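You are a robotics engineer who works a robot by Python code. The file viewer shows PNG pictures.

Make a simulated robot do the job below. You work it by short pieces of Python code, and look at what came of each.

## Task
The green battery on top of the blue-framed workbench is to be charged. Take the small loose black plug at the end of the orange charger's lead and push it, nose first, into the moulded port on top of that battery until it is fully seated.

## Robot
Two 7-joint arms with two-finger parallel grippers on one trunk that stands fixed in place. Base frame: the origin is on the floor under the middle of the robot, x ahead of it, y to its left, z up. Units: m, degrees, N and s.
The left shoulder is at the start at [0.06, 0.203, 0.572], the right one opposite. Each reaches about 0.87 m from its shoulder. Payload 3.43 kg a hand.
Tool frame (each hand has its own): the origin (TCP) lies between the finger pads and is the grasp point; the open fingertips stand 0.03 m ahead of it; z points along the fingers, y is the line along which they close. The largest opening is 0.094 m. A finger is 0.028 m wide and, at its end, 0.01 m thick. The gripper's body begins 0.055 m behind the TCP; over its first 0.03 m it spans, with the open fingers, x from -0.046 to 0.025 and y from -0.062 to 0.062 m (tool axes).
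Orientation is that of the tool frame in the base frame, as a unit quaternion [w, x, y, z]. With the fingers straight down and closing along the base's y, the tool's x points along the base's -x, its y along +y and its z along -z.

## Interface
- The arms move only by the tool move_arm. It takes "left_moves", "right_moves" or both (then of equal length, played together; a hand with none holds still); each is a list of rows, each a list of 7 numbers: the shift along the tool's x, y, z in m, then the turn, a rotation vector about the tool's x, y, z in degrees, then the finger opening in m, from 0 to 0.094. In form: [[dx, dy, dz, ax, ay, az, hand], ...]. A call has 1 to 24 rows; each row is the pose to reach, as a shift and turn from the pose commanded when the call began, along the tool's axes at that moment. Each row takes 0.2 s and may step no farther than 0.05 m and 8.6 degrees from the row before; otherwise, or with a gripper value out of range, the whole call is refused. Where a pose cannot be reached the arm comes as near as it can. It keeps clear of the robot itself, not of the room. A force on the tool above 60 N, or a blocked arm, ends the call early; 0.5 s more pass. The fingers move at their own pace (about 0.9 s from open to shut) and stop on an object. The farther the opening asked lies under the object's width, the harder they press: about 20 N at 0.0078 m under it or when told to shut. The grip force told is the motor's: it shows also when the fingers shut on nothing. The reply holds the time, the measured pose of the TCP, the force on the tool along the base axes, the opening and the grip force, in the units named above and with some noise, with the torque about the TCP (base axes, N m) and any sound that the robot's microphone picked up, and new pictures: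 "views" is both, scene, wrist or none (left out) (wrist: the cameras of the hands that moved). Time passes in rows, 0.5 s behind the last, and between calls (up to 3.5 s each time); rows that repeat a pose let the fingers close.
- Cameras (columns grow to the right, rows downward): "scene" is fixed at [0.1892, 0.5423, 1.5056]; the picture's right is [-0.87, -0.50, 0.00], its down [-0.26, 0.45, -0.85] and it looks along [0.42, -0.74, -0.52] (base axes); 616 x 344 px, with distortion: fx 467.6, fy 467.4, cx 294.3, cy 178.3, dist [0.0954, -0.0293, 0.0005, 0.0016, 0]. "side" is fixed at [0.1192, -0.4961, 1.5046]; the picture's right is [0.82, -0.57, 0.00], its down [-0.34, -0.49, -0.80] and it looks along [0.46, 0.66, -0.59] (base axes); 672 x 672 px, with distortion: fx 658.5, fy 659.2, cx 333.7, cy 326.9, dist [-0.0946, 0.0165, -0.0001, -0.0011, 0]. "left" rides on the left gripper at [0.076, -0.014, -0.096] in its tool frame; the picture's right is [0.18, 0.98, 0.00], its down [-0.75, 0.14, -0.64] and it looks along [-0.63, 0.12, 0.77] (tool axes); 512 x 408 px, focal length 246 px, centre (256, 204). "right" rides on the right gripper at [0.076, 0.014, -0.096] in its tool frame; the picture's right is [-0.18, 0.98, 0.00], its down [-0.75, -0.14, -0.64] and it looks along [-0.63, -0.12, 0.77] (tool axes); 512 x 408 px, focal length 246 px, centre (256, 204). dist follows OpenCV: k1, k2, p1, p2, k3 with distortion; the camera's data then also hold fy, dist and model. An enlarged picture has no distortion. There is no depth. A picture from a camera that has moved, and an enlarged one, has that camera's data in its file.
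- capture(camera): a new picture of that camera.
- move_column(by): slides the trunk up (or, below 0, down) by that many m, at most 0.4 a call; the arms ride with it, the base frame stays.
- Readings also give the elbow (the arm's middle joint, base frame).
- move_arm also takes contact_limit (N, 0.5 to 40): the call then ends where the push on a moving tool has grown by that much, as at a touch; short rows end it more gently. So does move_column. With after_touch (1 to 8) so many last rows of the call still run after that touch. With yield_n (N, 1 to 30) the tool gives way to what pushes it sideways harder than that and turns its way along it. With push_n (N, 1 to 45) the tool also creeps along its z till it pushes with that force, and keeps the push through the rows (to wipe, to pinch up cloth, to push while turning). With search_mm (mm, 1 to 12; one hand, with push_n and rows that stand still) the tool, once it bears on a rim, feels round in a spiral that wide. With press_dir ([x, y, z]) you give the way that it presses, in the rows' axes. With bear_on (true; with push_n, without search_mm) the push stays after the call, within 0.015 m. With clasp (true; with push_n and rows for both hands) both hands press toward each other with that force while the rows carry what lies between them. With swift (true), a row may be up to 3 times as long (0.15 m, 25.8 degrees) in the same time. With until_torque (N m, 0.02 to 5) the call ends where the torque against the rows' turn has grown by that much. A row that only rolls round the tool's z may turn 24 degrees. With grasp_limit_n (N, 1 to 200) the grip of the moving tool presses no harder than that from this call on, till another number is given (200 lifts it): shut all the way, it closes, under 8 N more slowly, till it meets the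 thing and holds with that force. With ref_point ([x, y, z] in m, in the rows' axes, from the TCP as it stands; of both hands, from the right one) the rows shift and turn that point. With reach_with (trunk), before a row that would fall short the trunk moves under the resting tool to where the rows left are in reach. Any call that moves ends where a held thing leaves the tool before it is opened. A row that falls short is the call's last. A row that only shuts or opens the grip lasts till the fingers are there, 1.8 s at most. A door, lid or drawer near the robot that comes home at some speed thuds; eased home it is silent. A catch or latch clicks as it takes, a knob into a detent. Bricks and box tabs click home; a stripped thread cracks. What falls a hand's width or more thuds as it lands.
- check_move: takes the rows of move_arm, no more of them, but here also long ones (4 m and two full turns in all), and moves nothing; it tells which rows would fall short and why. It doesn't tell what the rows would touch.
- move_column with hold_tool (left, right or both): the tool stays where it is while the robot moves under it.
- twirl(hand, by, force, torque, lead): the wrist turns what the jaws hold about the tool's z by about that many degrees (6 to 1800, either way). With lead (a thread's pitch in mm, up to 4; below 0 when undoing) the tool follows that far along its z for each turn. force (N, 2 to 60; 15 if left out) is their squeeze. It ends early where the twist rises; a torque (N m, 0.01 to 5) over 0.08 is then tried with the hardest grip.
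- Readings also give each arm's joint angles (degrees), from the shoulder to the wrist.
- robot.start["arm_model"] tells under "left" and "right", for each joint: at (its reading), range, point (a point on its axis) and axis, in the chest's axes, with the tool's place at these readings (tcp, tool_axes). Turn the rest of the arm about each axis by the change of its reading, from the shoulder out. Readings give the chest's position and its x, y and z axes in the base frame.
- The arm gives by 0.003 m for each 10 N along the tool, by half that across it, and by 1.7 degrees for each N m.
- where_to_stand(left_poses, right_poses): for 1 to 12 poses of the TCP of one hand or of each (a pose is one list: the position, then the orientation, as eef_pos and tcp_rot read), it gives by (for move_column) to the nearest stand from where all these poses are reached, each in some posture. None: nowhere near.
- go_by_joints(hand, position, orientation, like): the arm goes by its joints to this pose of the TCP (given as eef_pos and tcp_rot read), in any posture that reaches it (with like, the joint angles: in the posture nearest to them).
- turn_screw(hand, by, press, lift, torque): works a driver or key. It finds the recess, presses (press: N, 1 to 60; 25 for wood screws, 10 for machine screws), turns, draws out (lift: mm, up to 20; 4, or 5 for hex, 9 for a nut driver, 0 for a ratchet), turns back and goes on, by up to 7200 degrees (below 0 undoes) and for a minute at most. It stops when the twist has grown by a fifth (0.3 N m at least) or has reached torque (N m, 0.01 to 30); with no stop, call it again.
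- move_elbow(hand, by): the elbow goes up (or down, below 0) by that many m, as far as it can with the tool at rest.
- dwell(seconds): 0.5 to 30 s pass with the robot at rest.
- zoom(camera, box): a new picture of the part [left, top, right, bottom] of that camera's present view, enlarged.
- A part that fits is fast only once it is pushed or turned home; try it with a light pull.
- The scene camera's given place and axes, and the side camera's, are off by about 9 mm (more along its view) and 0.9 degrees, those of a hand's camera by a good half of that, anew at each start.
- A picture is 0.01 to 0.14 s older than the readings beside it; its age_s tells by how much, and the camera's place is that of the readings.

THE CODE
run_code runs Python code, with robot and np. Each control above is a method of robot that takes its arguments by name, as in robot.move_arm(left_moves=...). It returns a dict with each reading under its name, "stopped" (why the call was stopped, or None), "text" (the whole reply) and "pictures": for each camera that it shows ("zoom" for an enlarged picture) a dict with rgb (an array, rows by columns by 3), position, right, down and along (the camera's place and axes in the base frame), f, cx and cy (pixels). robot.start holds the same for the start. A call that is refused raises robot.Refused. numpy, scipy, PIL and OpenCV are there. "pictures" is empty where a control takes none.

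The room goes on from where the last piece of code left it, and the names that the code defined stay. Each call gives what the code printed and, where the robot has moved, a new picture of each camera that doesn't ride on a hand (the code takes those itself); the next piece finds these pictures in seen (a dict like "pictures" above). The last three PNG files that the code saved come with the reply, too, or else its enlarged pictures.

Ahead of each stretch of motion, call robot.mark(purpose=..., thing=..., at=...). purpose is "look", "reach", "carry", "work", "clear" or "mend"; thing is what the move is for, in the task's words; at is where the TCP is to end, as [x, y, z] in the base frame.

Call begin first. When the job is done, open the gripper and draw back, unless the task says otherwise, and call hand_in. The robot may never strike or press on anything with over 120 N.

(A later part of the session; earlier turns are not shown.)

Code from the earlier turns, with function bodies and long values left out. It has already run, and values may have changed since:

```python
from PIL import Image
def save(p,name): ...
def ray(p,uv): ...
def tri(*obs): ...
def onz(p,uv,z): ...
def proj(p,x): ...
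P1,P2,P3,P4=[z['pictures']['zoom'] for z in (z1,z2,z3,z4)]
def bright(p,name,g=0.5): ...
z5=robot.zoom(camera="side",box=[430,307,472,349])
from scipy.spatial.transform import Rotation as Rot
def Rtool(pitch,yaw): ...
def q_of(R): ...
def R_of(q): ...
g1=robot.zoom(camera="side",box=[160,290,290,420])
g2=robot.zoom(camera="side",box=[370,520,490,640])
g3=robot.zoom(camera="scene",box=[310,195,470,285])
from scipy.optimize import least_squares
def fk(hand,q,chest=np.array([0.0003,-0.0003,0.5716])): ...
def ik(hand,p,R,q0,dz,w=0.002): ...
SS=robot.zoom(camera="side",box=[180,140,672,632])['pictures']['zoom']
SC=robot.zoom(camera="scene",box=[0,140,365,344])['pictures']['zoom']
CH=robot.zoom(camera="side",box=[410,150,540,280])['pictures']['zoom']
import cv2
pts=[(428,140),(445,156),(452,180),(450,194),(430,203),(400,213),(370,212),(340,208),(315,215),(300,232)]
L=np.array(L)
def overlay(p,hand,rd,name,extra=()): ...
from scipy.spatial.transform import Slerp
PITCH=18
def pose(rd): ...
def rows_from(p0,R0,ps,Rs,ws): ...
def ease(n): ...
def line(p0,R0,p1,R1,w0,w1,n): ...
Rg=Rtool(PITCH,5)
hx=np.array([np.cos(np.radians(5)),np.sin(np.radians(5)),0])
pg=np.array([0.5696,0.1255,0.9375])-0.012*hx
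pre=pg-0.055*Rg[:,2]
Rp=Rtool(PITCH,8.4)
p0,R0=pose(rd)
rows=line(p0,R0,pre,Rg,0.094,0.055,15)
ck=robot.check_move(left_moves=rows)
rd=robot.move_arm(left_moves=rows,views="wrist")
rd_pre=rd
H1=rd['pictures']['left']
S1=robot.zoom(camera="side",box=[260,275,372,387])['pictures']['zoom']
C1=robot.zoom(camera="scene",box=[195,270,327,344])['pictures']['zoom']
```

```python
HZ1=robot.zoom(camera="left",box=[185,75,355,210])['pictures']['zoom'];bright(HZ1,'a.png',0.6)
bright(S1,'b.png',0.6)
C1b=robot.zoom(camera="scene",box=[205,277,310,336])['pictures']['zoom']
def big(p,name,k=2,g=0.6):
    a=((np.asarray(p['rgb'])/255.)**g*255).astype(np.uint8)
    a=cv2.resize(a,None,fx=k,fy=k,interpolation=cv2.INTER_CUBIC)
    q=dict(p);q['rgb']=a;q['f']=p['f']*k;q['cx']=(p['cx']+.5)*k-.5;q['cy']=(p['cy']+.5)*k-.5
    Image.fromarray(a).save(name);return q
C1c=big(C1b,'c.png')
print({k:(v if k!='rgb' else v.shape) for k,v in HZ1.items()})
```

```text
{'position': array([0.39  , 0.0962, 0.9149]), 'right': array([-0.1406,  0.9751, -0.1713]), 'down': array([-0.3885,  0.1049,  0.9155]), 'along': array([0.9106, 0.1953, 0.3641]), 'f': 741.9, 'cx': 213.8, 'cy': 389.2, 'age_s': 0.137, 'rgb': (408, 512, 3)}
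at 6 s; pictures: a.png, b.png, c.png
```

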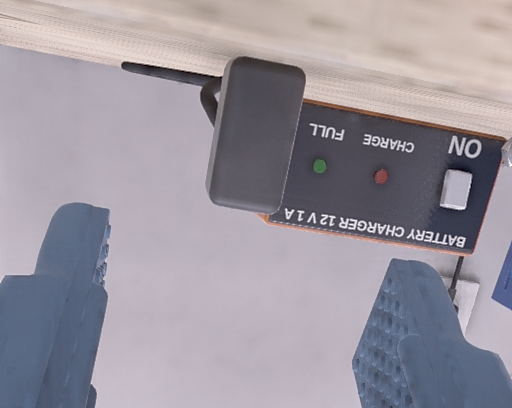

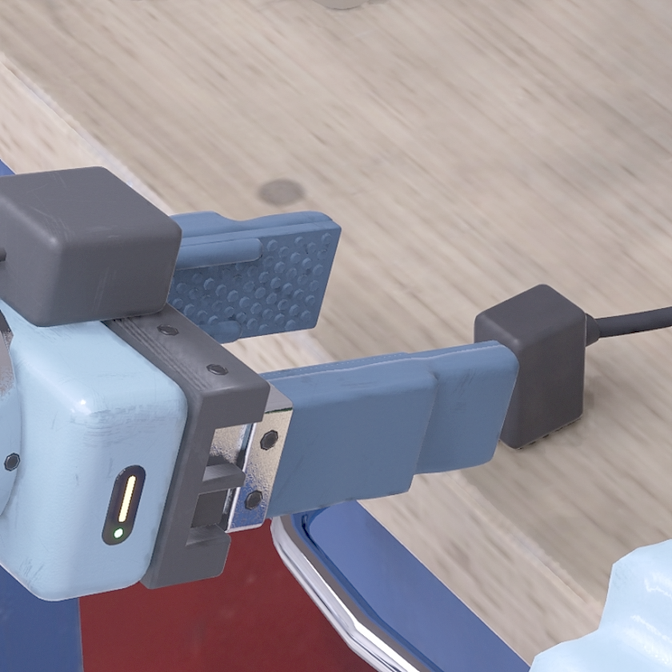

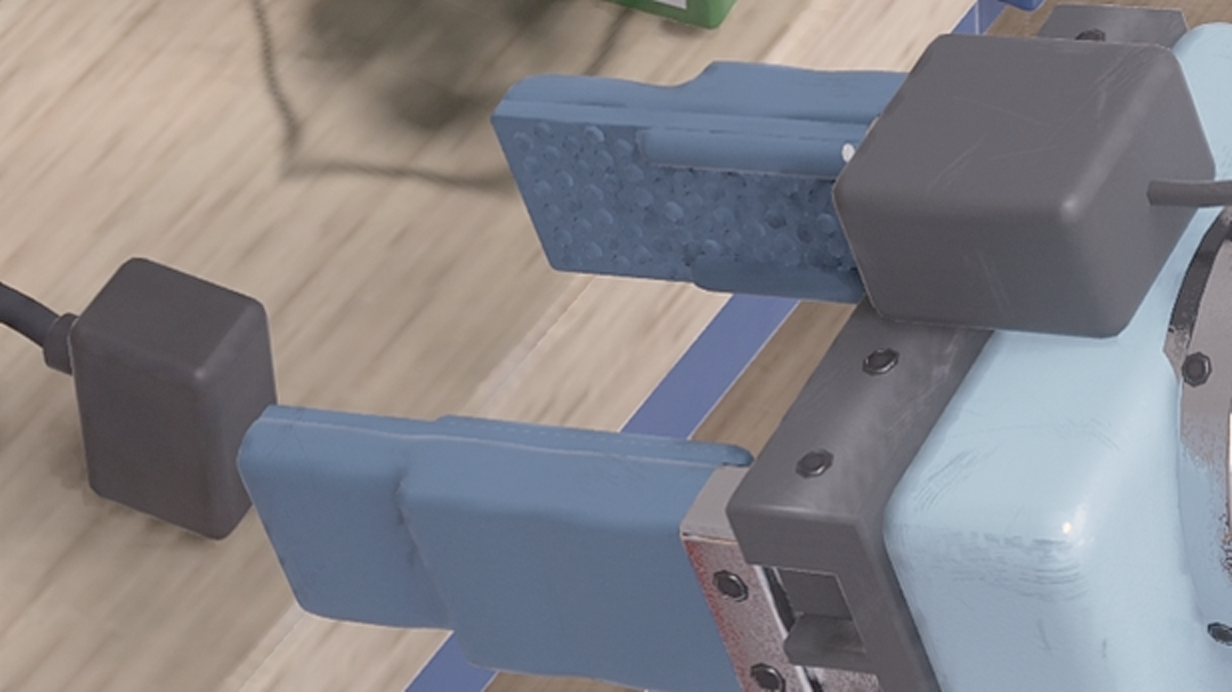

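```python
G1,G2,G3=[g['pictures']['zoom'] for g in (g1,g2,g3)];P5=z5['pictures']['zoom']
def corr(p,cam,X,rd=None):
    i={'side':0,'scene':6,'left':12}[cam];dt=X[i:i+3];dr=X[i+3:i+6]
    if cam=='left':
        R=pose(rd)[1];dt=R@dt;dr=R@dr
    Q=Rot.from_rotvec(dr).as_matrix();q=dict(p)
    q['position']=p['position']+dt
    for k in('right','down','along'):q[k]=Q@p[k]
    return q
def Rz(a): return Rot.from_euler('z',a).as_matrix()
def tip(rd,hand,sx,sy):
    return lambda X: np.array(rd[hand+'_eef_pos'])+R_of(rd[hand+'_tcp_rot'])@np.array([sx*X[18],sy*(rd[hand+'_gripper_width']/2+X[19]),0.03])
def plugc(sx,sy,sz): return lambda X: X[20:23]+Rz(X[23])@(X[24:27]*[sx,sy,sz]/2)
def portc(sx,sy,d=0): return lambda X: X[27:30]+Rz(X[30])@np.array([sx*X[31]/2,sy*X[32]/2,-d*X[33]])
def free(i): return lambda X: X[34+3*i:37+3*i]
OBS=[]
def ob(p,cam,rd,f,uv,mm): OBS.append((p,cam,rd,f,np.array(uv,float),mm))
for (sx,sy),uv in [((-1,1),(342,224)),((1,1),(316,328)),((-1,-1),(499,339))]: ob(S1,'side',None,tip(rd_pre,'left',sx,sy),uv,.6)
for (sx,sy),uv in [((-1,-1),(489,114)),((1,-1),(554,270)),((-1,1),(268,403))]: ob(C1c,'scene',None,tip(rd_pre,'left',sx,sy),uv,.6)
for (sx,sy),uv in [((1,-1),(110,208)),((1,1),(392,257)),((-1,1),(351,366))]: ob(HZ1,'left',rd_pre,tip(rd_pre,'left',sx,sy),uv,.6)
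st=robot.start
ob(G1,'side',None,tip(st,'left',1,1),(294,447),1);ob(G1,'side',None,tip(st,'left',-1,1),(375,413),1)
ob(G2,'side',None,tip(st,'right',1,-1),(302,594),1);ob(G3,'scene',None,tip(st,'right',1,-1),(310,223),1)
for s,uv in [((-1,-1,-1),(232,53)),((-1,1,-1),(307,67)),((-1,1,1),(279,216)),((-1,-1,1),(206,203))]: ob(HZ1,'left',rd_pre,plugc(*s),uv,.5)
for s,uv in [((-1,1,1),(193,250)),((-1,-1,1),(246,285)),((1,-1,1),(323,248)),((1,1,1),(272,214)),((-1,-1,-1),(243,405)),((-1,1,-1),(194,369)),((1,-1,-1),(317,364))]: ob(P1,'side',None,plugc(*s),uv,.5)
for s,uv in [((1,1,1),(248,158)),((1,-1,1),(284,116)),((-1,-1,1),(357,143)),((-1,1,1),(322,186)),((-1,1,-1),(332,275)),((-1,-1,-1),(366,231)),((1,1,-1),(260,246))]: ob(P3,'scene',None,plugc(*s),uv,.5)
for s,uv in [((1,1),(352,225)),((1,-1),(522,321)),((-1,-1),(340,436)),((-1,1),(170,337)),((1,1,1),(343,296))]: ob(P5,'side',None,portc(*s),uv,.25)
for s,uv in [((1,1),(144,143)),((1,-1),(175,107)),((-1,-1),(250,124)),((-1,1),(221,163))]: ob(P4,'scene',None,portc(*s),uv,.5)
FR=[[(HZ1,'left',(319,166)),(CH,'side',(276,406)),(SC,'scene',(23,226))],
    [(HZ1,'left',(380,176)),(CH,'side',(188,357))],
    [(H1,'left',(97,174)),(P4,'scene',(408,305)),(P2,'side',(50,330))]]
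for a,b in [((297,204),(248,180)),((398,264),(292,123)),((250,358),(444,159)),((147,296),(404,219))]: FR.append([(P2,'side',a),(P4,'scene',b)])
X0=[0]*18+[0.013,0, 0.57,0.1255,0.919,0.087,0.024,0.018,0.034, 0.642,-0.009,0.987,0.15,0.025,0.02,0.008]
for i,f in enumerate(FR):
    X0+=list(tri(*[(p,uv) for p,c,uv in f])[0])
    for p,c,uv in f: ob(p,c,rd_pre,free(i),uv,1.0 if i<3 else .4)
X0=np.array(X0,float)
def res(X):
    r=[]
    for p,c,rd_,f,uv,mm in OBS:
        q=corr(p,c,X,rd_);x=f(X);d=(x-q['position'])@q['along']
        r+=list((proj(q,x)-uv)*d/q['f']*1000/mm)
    sg=np.array(([.006]*3+[.01]*3)*2+[.0035]*3+[.006]*3)
    return np.r_[r,X[:18]/sg]
sol=least_squares(res,X0,x_scale=0.001);X=sol.x
sd=np.sqrt(np.diag(np.linalg.inv(sol.jac.T@sol.jac)))
print('cams',X[:18].reshape(3,6));print('finger',X[18:20]);print('plug',X[20:27],np.degrees(X[23]),sd[20:27]);print('port',X[27:34],np.degrees(X[30]),sd[27:34])
print(X[34:].reshape(-1,3));print(sol.fun.round(1))
```

```text
cams [[-0.0036  0.0005  0.0017 -0.0068 -0.0055  0.0019]
 [ 0.0012 -0.0038  0.0017  0.008  -0.0054  0.0028]
 [ 0.0061 -0.0058 -0.0035  0.0042  0.0031  0.0006]]
finger [0.014  0.0008]
plug [0.5734 0.1269 0.917  0.086  0.0222 0.0168 0.0327] 4.929702072703982 [0.0004 0.0003 0.0003 0.0118 0.0003 0.0003 0.0003]
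port [ 0.6459 -0.0068  0.9852  0.1424  0.0259  0.0198  0.008 ] 8.15711881298997 [0.0005 0.0005 0.0006 0.0084 0.0003 0.0003 0.0004]
[[ 0.9174  0.247   0.9422]
 [ 0.917   0.2932  0.9419]
 [ 0.5575  0.015   0.9698]
 [ 0.6193  0.0043  0.9853]
 [ 0.6238 -0.025   0.9852]
 [ 0.574  -0.0322  0.9854]
 [ 0.5692 -0.0028  0.9852]]
[ 0.5  0.2 -0.1 -0.5 -0.8 -0.4  0.1 -0.1  0.1  0.3  0.1 -0.5 -0.7  0.2
  0.6  0.1  0.4 -0.2  0.3  0.3  0.6  0.7  0.   0.7 -0.3  0.4  0.4  0.3
 -0.3  0.4 -1.  -0.8  0.9 -0.3  0.9 -0.1 -0.5  0.5 -0.2 -0.1  0.2 -0.7
 -0.5 -0.2 -0.4 -0.5  0.4  0.8 -0.1  0.5 -0.1 -0.6 -0.2 -0.9 -0.2  0.1
  0.4  0.3  0.5 -0.5  0.2  1.   0.1  0.3 -0.1 -0.1 -0.  -0.1  0.   0.3
 -0.3 -0.  -0.5 -0.1  0.  -0.4  0.5  0.3 -0.6 -0.7  0.  -0.1  0.  -0.1
  0.1 -0.   0.   0.   0.   0.  -0.9  0.3 -0.4  1.   0.3 -0.7 -0.2  0.2
 -0.2 -0.2  0.3 -0.4  0.3  0.4  0.2 -0.2  0.2  0.2 -0.1  0.1 -0.1 -0.1
 -0.6  0.1  0.3 -0.7 -0.5  0.2  0.2 -0.6  0.3  0.8 -0.5  0.3  1.8 -1.7
 -1.   0.7  0.5  0.1]
at 6 s; pictures: none, as the robot has not moved
```

```python
pg=np.array([0.5734,0.1269,0.9356])-0.013*hx
p0,R0=pose(rd)
rows=line(p0,Rg,pg,Rg,0.055,0.04,7)
rows.append(rows[-1][:6]+[0.036])
rows.append(rows[-1][:6]+[0.0])
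robot.mark(purpose="reach",thing="black plug",at=[float(v) for v in pg])
rd=robot.move_arm(left_moves=rows,views="wrist");rd_g=rd
print(rd['text']);print(pg,pose(rd)[0]-pg,np.degrees(Rot.from_matrix(pose(rd)[1]@Rg.T).as_rotvec()))
HZ2=robot.zoom(camera="left",box=[195,85,345,205])['pictures']['zoom'];HZ2=big(HZ2,'a.png')
S2=robot.zoom(camera="side",box=[290,285,390,385])['pictures']['zoom'];bright(S2,'b.png',.6)
C2=big(robot.zoom(camera="scene",box=[180,280,285,339])['pictures']['zoom'],'c.png')
```

```text
time: 8.5
left_eef_pos: [0.5598, 0.1245, 0.9365]
left_tcp_rot: [0.586, -0.036, 0.809, 0.025]
left_wrist_force: [0.1, -0.2, 0.4]
left_mean force: [-0.05, -0.15, 0.2]
left_moment: [-0.02, -0.04, 0.02]
left_gripper_width: 0.0173
left_gripper_force: 19.9
left_joint angles: [-32.3, 2.8, 0.9, 107.0, -89.1, 42.2, 82.4]
left_elbow: [0.1051, 0.2918, 1.0128]
right_eef_pos: [0.4237, -0.2036, 0.967]
right_tcp_rot: [-0.001, 0.001, 1.0, -0.001]
right_wrist_force: [-0.2, 0.6, -0.3]
right_mean force: [0.05, 0.11, 0.01]
right_moment: [0.01, -0.01, -0.01]
right_gripper_width: 0.0941
right_gripper_force: 0.2
right_joint angles: [-45.2, 14.0, -28.8, 58.6, -13.8, 114.4, 11.7]
right_elbow: [0.1546, -0.2493, 1.0113]
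left joints allow a turn about the tool's z of: [250.0, -90.0]
trunk travel left (down, up): [-0.237, 0.013]
chest position: [0.0017, 0.0006, 0.6808]
chest axes: [[1.0, 0.0, -0.0018], [0.0, 1.0, 0.0001], [0.0018, -0.0001, 1.0]]
[0.5604 0.1258 0.9356] [-0.0006 -0.0013  0.0009] [-0.1142  0.1595  0.0234]
at 9 s; pictures: scene, side, a.png, b.png, c.png
```

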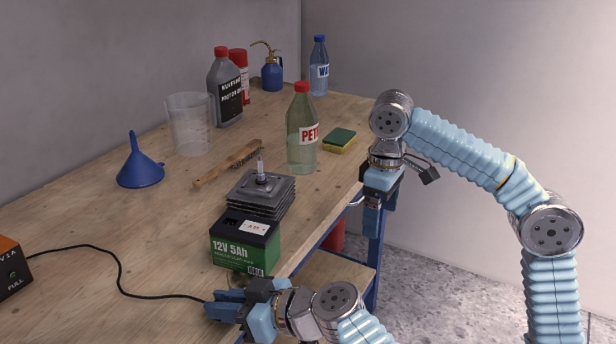

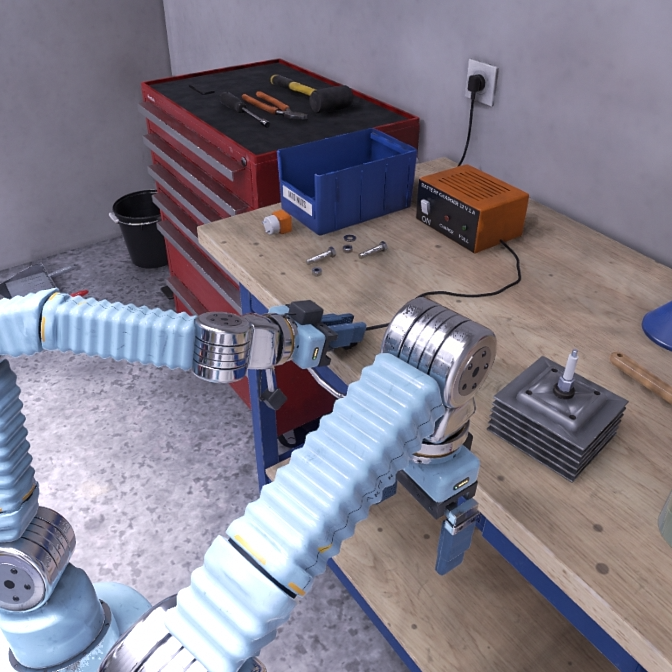

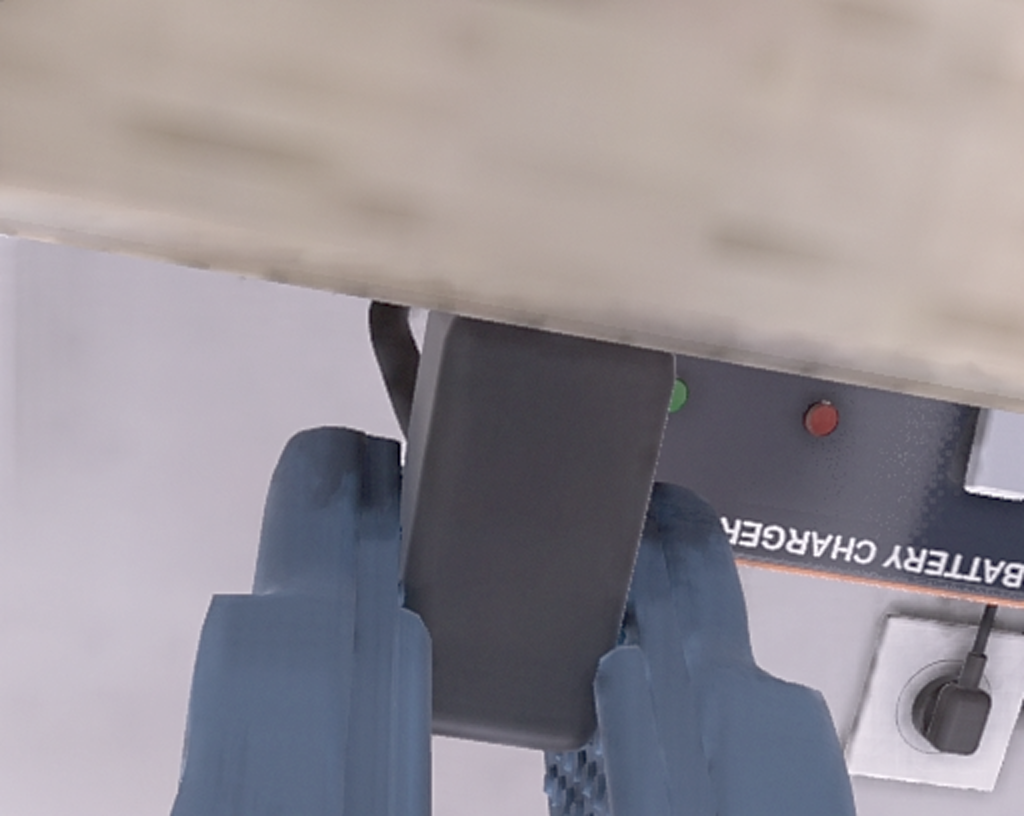

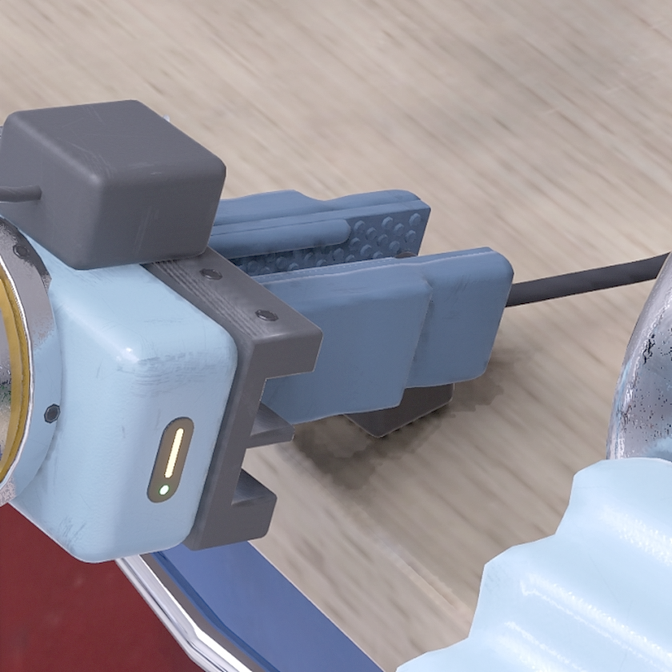

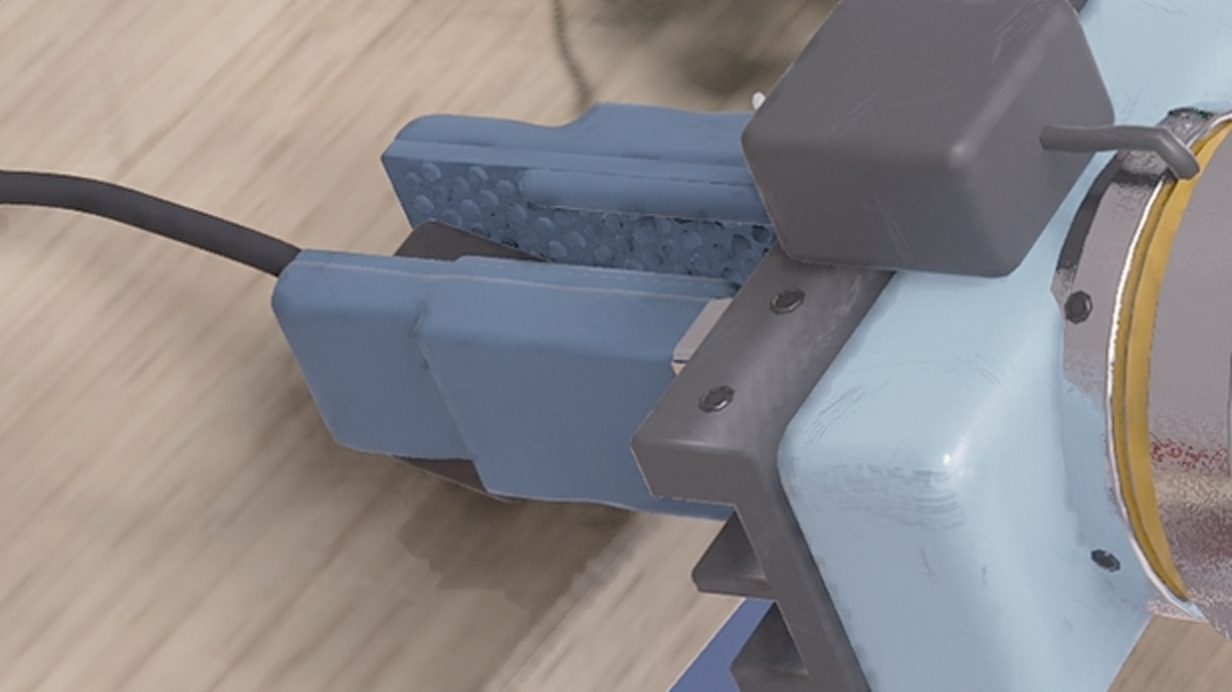

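```python
for p,c,uvs in [(S2,'side',[(-1,-1,-1),(1,-1,-1)]),(C2,'scene',[(1,-1,1),(-1,1,-1)]),(HZ2,'left',[(-1,1,1),(-1,1,-1),(-1,-1,-1)])]:
    print(c,[proj(corr(p,c,X,rd),plugc(*s)(X)).round() for s in uvs])
p0,R0=pose(rd)
Rp=Rtool(PITCH,8.2);hp=np.array([np.cos(np.radians(8.2)),np.sin(np.radians(8.2)),0])
hov=np.array([0.6459,-0.0068,1.036])-0.0137*hp
def bez(P,s): return [(1-t)**3*P[0]+3*(1-t)**2*t*P[1]+3*(1-t)*t*t*P[2]+t**3*P[3] for t in s]
s=ease(17);ps=bez([p0,np.array([0.562,0.125,1.02]),np.array([0.63,0.08,1.07]),hov],s)
rows=rows_from(p0,Rg,ps,Slerp([0,1],Rot.from_matrix([Rg,Rp]))(np.clip(s,0,1)).as_matrix(),[0]*17)
ck=robot.check_move(left_moves=rows);print(ck['text'])
if 'every row' in ck['text']:
    robot.mark(purpose="carry",thing="black plug",at=[float(v) for v in hov])
    rd=robot.move_arm(left_moves=rows,views="wrist");rd_h=rd
    print(rd['text']);print(hov,pose(rd)[0]-hov,np.degrees(Rot.from_matrix(pose(rd)[1]@Rp.T).as_rotvec()))
    HZ3=big(robot.zoom(camera="left",box=[70,40,400,300])['pictures']['zoom'],'a.png')
    HZ4=big(robot.zoom(camera="left",box=[195,85,345,205])['pictures']['zoom'],'b.png')
    C3=big(robot.zoom(camera="scene",box=[185,180,290,239])['pictures']['zoom'],'c.png')
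```

```text
side [array([376., 438.]), array([452., 400.])]
scene [array([425., 216.]), array([516., 514.])]
left [array([612., 776.]), array([710., 358.]), array([484., 316.])]
every row is in reach
time: 12.3
left_eef_pos: [0.6328, -0.0096, 1.0375]
left_tcp_rot: [0.588, -0.059, 0.806, 0.041]
left_wrist_force: [0.0, 0.3, 0.2]
left_moment: [0.01, 0.06, 0.0]
left_gripper_width: 0.0173
left_gripper_force: 19.4
left_joint angles: [-41.7, 31.8, 4.7, 57.7, -76.2, 60.5, 61.2]
left_elbow: [0.2147, 0.1635, 0.99]
right_eef_pos: [0.4247, -0.2032, 0.9674]
right_tcp_rot: [-0.001, 0.001, 1.0, -0.001]
right_wrist_force: [0.1, 0.2, -0.5]
right_moment: [-0.01, -0.01, -0.01]
right_gripper_width: 0.0941
right_gripper_force: 0.1
right_joint angles: [-45.3, 13.9, -28.8, 58.7, -13.8, 114.4, 11.7]
right_elbow: [0.1501, -0.2504, 1.0137]
left joints allow a turn about the tool's z of: [230.0, -110.0]
trunk travel left (down, up): [-0.237, 0.013]
chest position: [0.0019, 0.0002, 0.6808]
chest axes: [[1.0, 0.0, -0.0023], [0.0, 1.0, 0.0007], [0.0023, -0.0007, 1.0]]
[ 0.6323 -0.0088  1.036 ] [ 0.0005 -0.0008  0.0015] [-0.1566 -0.2349  0.0361]
at 12 s; pictures: scene, side, a.png, b.png, c.png
```

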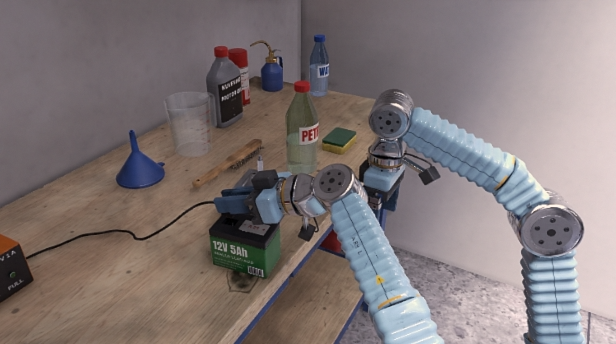

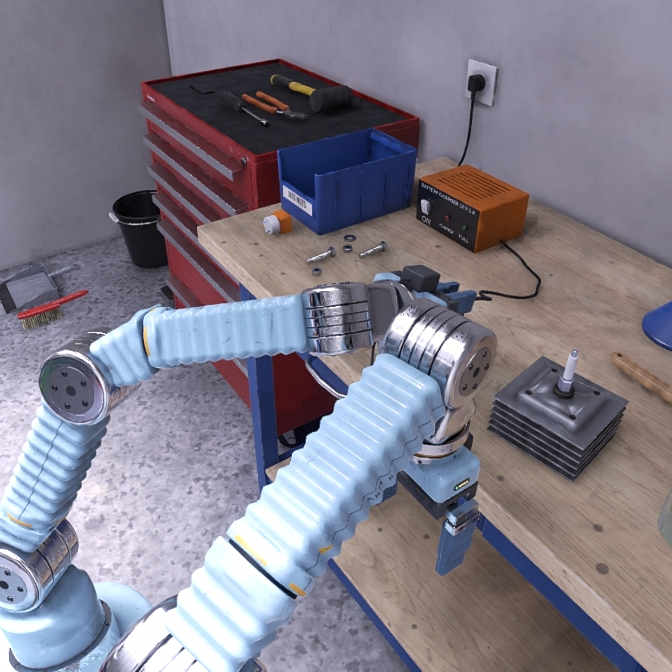

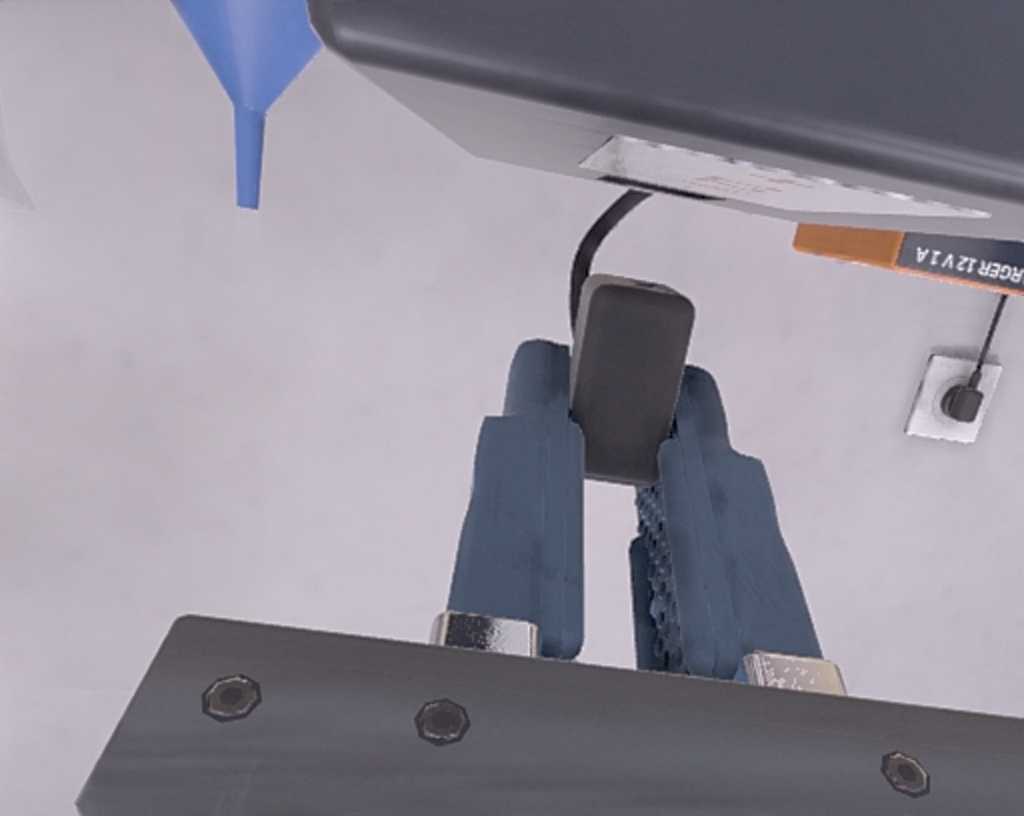

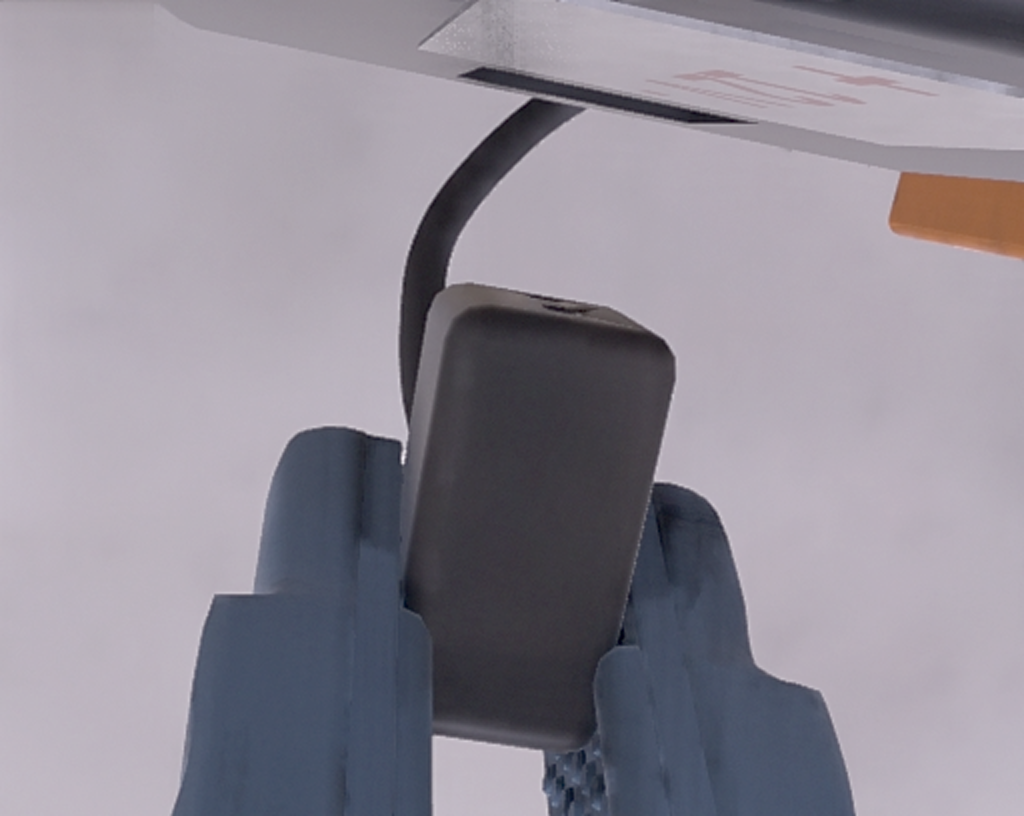

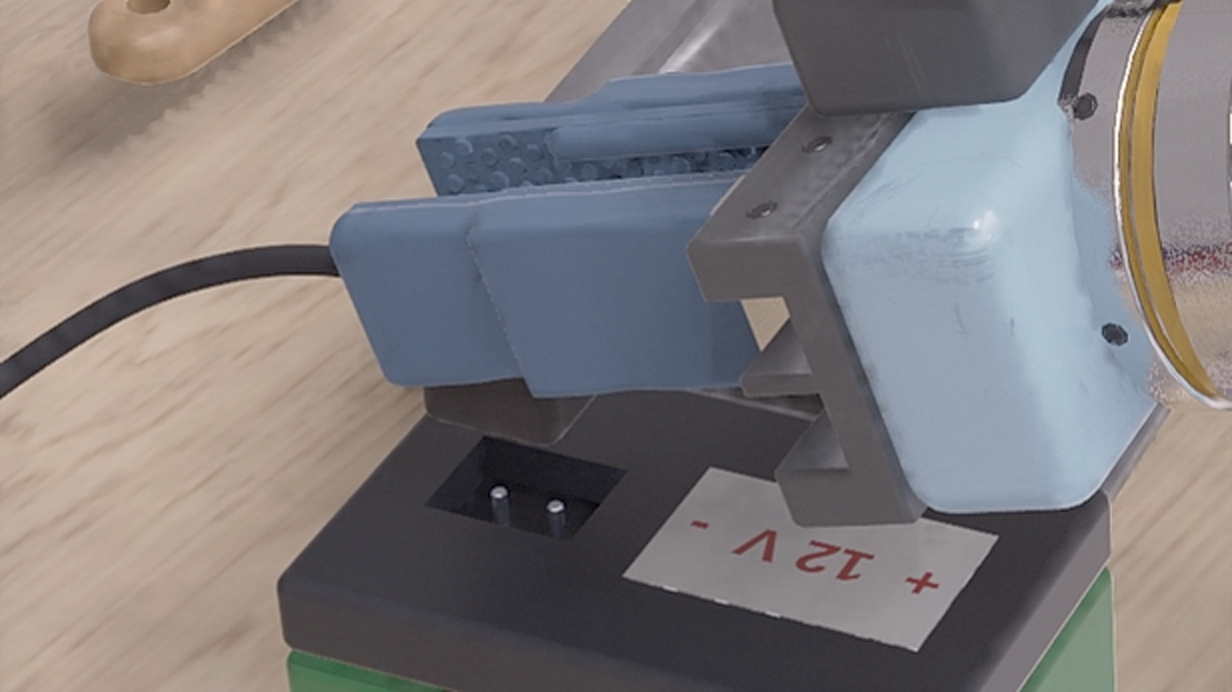

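```python
n0=len(X)
def plug2(sx,sy,sz): return lambda X: X[n0:n0+3]+Rz(X[n0+3])@(X[24:27]*[sx,sy,sz]/2)
for s_,uv in [((-1,-1),(481,65)),((1,-1),(458,77)),((1,1),(690,123)),((-1,1),(763,123))]: ob(HZ4,'left',rd_h,portc(*s_),uv,.3)
for s_,uv in [((-1,-1,-1),(455,303)),((-1,1,-1),(680,343)),((1,-1,-1),(436,281)),((1,1,-1),(618,306)),((-1,1,1),(597,757))]: ob(HZ4,'left',rd_h,plug2(*s_),uv,.4)
for i,uv in [(3,(796,211)),(4,(579,165)),(5,(613,135)),(6,(992,214))]: ob(HZ3,'left',rd_h,free(i),uv,.4)
for s_,uv in [((1,1),(425,505)),((1,-1),(484,436)),((-1,-1),(629,470)),((-1,1),(572,542))]: ob(C3,'scene',None,portc(*s_),uv,.3)
for s_,uv in [((1,1,-1),(425,416)),((-1,1,-1),(555,448))]: ob(C3,'scene',None,plug2(*s_),uv,.3)
for s_,uv in [((-1,-1),(415,141)),((-1,1),(355,203))]: ob(C3,'scene',None,tip(rd_h,'left',*s_),uv,.6)
for s_,uv in [((-1,-1),(380,156)),((-1,1),(303,248))]: ob(C2,'scene',None,tip(rd_g,'left',*s_),uv,.6)
for s_,uv in [((-1,1),(431,206)),((-1,-1),(489,246))]: ob(S2,'side',None,tip(rd_g,'left',*s_),uv,.6)
ob(HZ4,'left',rd_h,tip(rd_h,'left',1,-1),(402,440),.6)
sol=least_squares(res,np.r_[X,0.646,-0.007,1.018,0.143],x_scale=0.001);X2=sol.x
sd=np.sqrt(np.diag(np.linalg.inv(sol.jac.T@sol.jac)))
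print('cams',X2[:18].reshape(3,6));print('plug0',X2[20:27]);print('port',X2[27:34],np.degrees(X2[30]));print('plug now',X2[n0:],np.degrees(X2[-1]),sd[n0:])
print('port-plug',X2[27:30]-X2[n0:n0+3],'bottom gap',X2[n0+2]-X2[26]/2-X2[29]);print(sol.fun.round(1))
```

```text
cams [[-0.0007 -0.0024  0.0005 -0.0023 -0.0014  0.0023]
 [ 0.0038 -0.0066  0.0013  0.0095 -0.0033  0.0027]
 [ 0.0044 -0.0062 -0.0046  0.0044  0.009   0.0034]]
plug0 [0.5732 0.1264 0.9175 0.0859 0.0224 0.0166 0.0324]
port [ 0.6463 -0.0074  0.9842  0.1477  0.0259  0.0197  0.0079] 8.460600985303385
plug now [ 0.6472 -0.0078  1.0159  0.1171] 6.7092274185157805 [0.0004 0.0003 0.0003 0.0141]
port-plug [-0.0009  0.0003 -0.0318] bottom gap 0.015563466864583542
[-0.3  0.6 -0.5 -0.7 -1.8 -0.4 -0.   0.9 -0.3  0.7 -0.1  0.7  0.6 -1.2
  1.6 -1.6  1.8 -2.3  0.9  1.1  0.8  1.5  0.4  0.1  0.   0.1  0.7 -0.4
 -0.3 -0.4 -0.7 -2.1  1.4 -1.4  0.4 -0.1 -1.2  0.2 -0.4 -0.7  0.2 -1.1
 -0.8 -0.7 -0.5 -0.8  0.7 -0.1 -0.2  0.  -0.3 -1.   0.3 -1.   0.3 -0.
  0.8 -0.2  0.8 -0.9  0.1  0.2 -0.1  0.7 -0.2 -0.3  0.3  0.1  0.3  1.1
 -0.2 -0.  -0.7  0.1 -0.4 -0.3  0.3  0.4 -0.6 -0.6  0.1  0.1  0.   0.2
 -0.  -0.   0.2  0.2  0.2  0.2 -0.7 -0.3 -0.1  0.6  0.  -1.  -0.7  0.1
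 -0.3  0.   0.3 -0.4  0.3  0.4  0.3 -0.3  0.3 -0.   0.8  0.2 -0.1 -0.9
  0.3  0.3 -0.7  0.6 -0.3  0.8  0.4  0.1  0.3  0.4 -0.1  0.5 -1.2 -0.4
  0.6  1.8 -2.6  0.1 -0.7 -0.  -0.1  0.   0.3 -0.2  1.3 -0.1 -0.2  0.5
  0.3  0.2  0.2  0.4 -0.3 -0.1  0.7  1.2 -1.4  1.7  0.8 -2.9  0.6 -2.5
 -0.4 -0.2 -0.1 -0.3  1.1  0.3  0.5 -0.1 -1.5  3.4 -0.1 -0.4  0.1 -0.2
 -0.1  0.2  0.6 -1.1  0.2  1.  -0.3  0.3  1.3 -1.8 -1.3  0.7  1.5  0.6]
at 12 s; pictures: none, as the robot has not moved
```

```python
p0,R0=pose(rd)
d=np.array([-0.0007,0.0003,0]);Rp2=Rtool(PITCH,8.6)
zs=[0.002,0.006,0.010,0.013,0.015,0.0165,0.018,0.0195,0.021,0.022,0.023,0.024,0.025]
ks=[min(1,(i+1)/3) for i in range(len(zs))]
rows=rows_from(p0,Rp,[p0+d*k-[0,0,z] for k,z in zip(ks,zs)],[Rtool(PITCH,8.2+0.4*k) for k in ks],[0]*len(zs))
robot.mark(purpose="work",thing="black plug into the battery's port",at=[float(v) for v in p0+d-[0,0,0.0235]])
rd=robot.move_arm(left_moves=rows,contact_limit=8);rd_i=rd
print(rd['stopped']);print(rd['text']);print(pose(rd)[0]-p0)
HZ5=big(robot.zoom(camera="left",box=[195,85,345,205])['pictures']['zoom'],'a.png')
C4=big(robot.zoom(camera="scene",box=[185,180,290,239])['pictures']['zoom'],'b.png')
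save(robot.zoom(camera="side",box=[410,150,540,280])['pictures']['zoom'],'c.png')
```

```text
stopped in row 11 (left hand): the force on the tool changed by as much as was asked; the commanded pose now lies on the row's line, as far along as the tool got
time: 15.0
left_eef_pos: [0.6319, -0.0086, 1.0174]
left_tcp_rot: [0.59, -0.062, 0.804, 0.041]
left_wrist_force: [-0.4, -2.0, -0.8]
left_moment: [-0.08, 0.04, -0.02]
left_gripper_width: 0.0173
left_gripper_force: 19.7
left_joint angles: [-41.8, 30.3, 3.6, 63.5, -78.1, 58.8, 66.2]
left_elbow: [0.211, 0.1689, 0.9915]
right_eef_pos: [0.4248, -0.2031, 0.9674]
right_tcp_rot: [-0.001, 0.001, 1.0, -0.001]
right_wrist_force: [-0.8, -0.6, 0.4]
right_moment: [-0.03, -0.02, 0.0]
right_gripper_width: 0.0941
right_gripper_force: 0.1
right_joint angles: [-45.3, 13.9, -28.8, 58.6, -13.8, 114.4, 11.7]
right_elbow: [0.1501, -0.2504, 1.0137]
left joints allow a turn about the tool's z of: [230.0, -110.0]
trunk travel left (down, up): [-0.237, 0.013]
chest position: [0.0019, 0.0002, 0.6807]
chest axes: [[1.0, 0.0001, -0.0022], [-0.0001, 1.0, 0.0007], [0.0022, -0.0007, 1.0]]
stopped in row 11 (left hand): the force on the tool changed by as much as was asked; the commanded pose now lies on the row's line, as far along as the tool got
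[-0.0009  0.001  -0.0201]
at 15 s; pictures: scene, side, a.png, b.png, c.png
```

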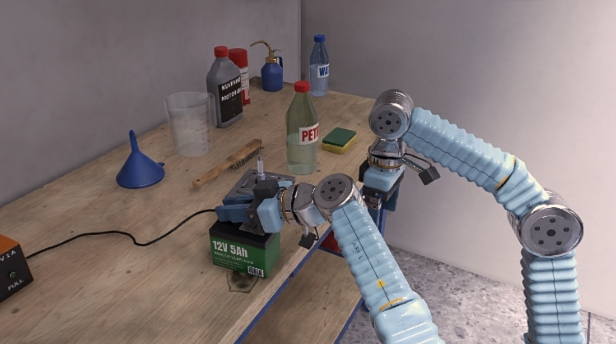

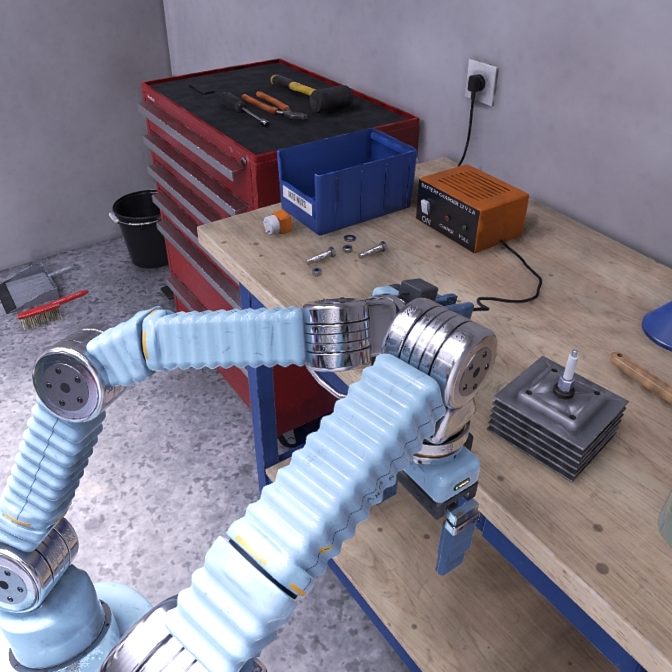

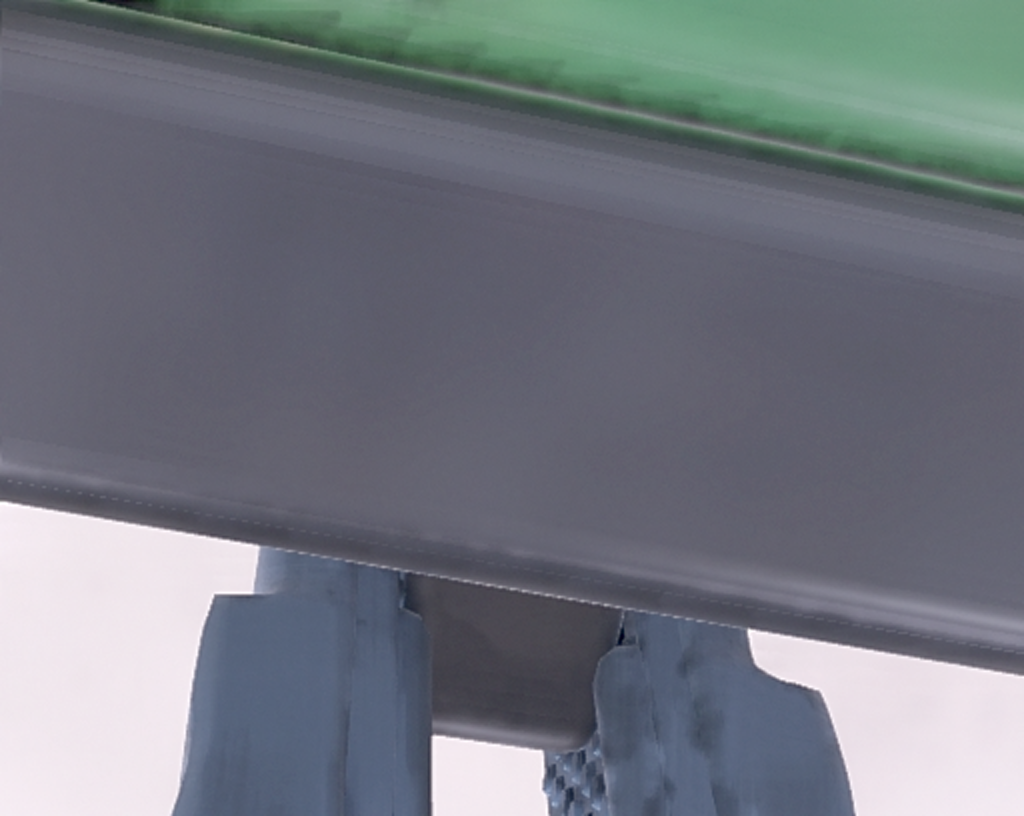

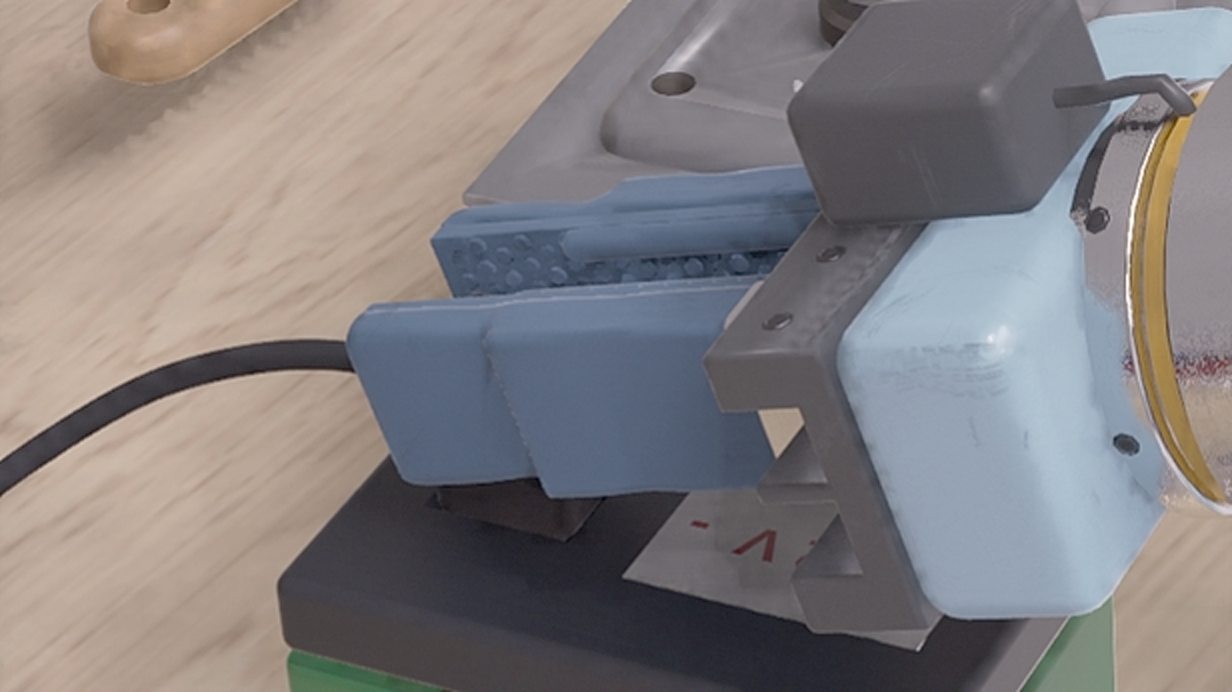

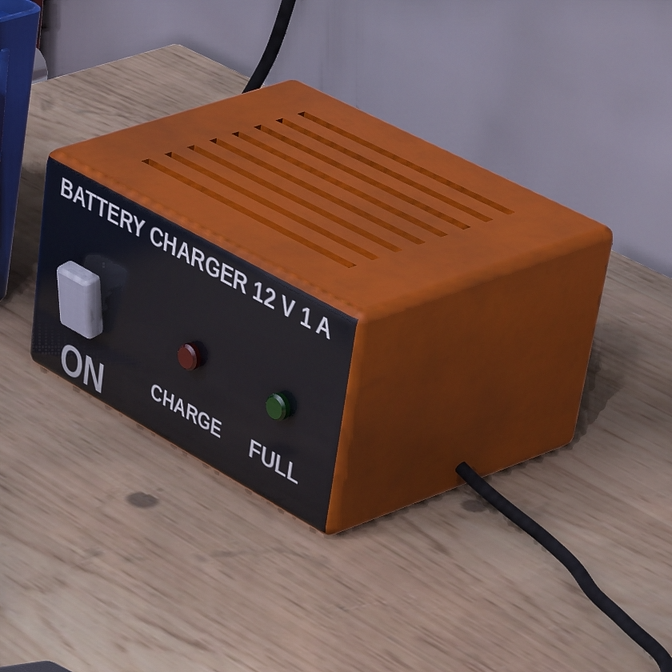

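```python
p0,R0=pose(rd)
dn=[float(v) for v in R0.T@np.array([0,0,-1.])]
rows=[[0,-0.0004,0,0,0,0,0]]*10
robot.mark(purpose="work",thing="black plug into the battery's port",at=[float(v) for v in p0-[0,0,0.0035]])
rd=robot.move_arm(left_moves=rows,push_n=22,press_dir=dn);rd_p=rd
print(rd['stopped']);print(rd['text']);print(pose(rd)[0]-p0,pose(rd)[0]-pose(rd_h)[0])
HZ6=big(robot.zoom(camera="left",box=[195,85,345,205])['pictures']['zoom'],'a.png')
C5=big(robot.zoom(camera="scene",box=[185,180,290,239])['pictures']['zoom'],'b.png')
save(robot.zoom(camera="side",box=[410,150,540,280])['pictures']['zoom'],'c.png')
```

```text
None
time: 17.1
left_eef_pos: [0.6319, -0.0095, 1.0115]
left_tcp_rot: [0.596, -0.06, 0.8, 0.04]
left_wrist_force: [4.6, -3.5, 20.4]
left_mean force: [4.88, -3.95, 17.69]
left_moment: [0.0, -0.26, -0.05]
left_gripper_width: 0.0174
left_gripper_force: 19.4
left_joint angles: [-41.8, 29.5, 2.9, 66.5, -79.9, 57.4, 69.0]
left_elbow: [0.2079, 0.173, 0.9892]
right_eef_pos: [0.4242, -0.2034, 0.9674]
right_tcp_rot: [0.0, 0.001, 1.0, -0.001]
right_wrist_force: [-0.6, 1.0, 0.5]
right_mean force: [0.03, -0.03, -0.06]
right_moment: [0.0, 0.03, 0.01]
right_gripper_width: 0.0941
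right_gripper_force: 0.1
right_joint angles: [-45.2, 14.0, -28.8, 58.7, -13.7, 114.3, 11.7]
right_elbow: [0.1514, -0.2482, 1.0121]
left joints allow a turn about the tool's z of: [240.0, -100.0]
trunk travel left (down, up): [-0.237, 0.013]
chest position: [0.0019, -0.0013, 0.6812]
chest axes: [[1.0, 0.0, -0.0011], [0.0, 1.0, 0.001], [0.0011, -0.001, 1.0]]
heard: snap
[ 0.     -0.0009 -0.0059] [-0.0009  0.0001 -0.026 ]
at 17 s; pictures: scene, side, a.png, b.png, c.png
```

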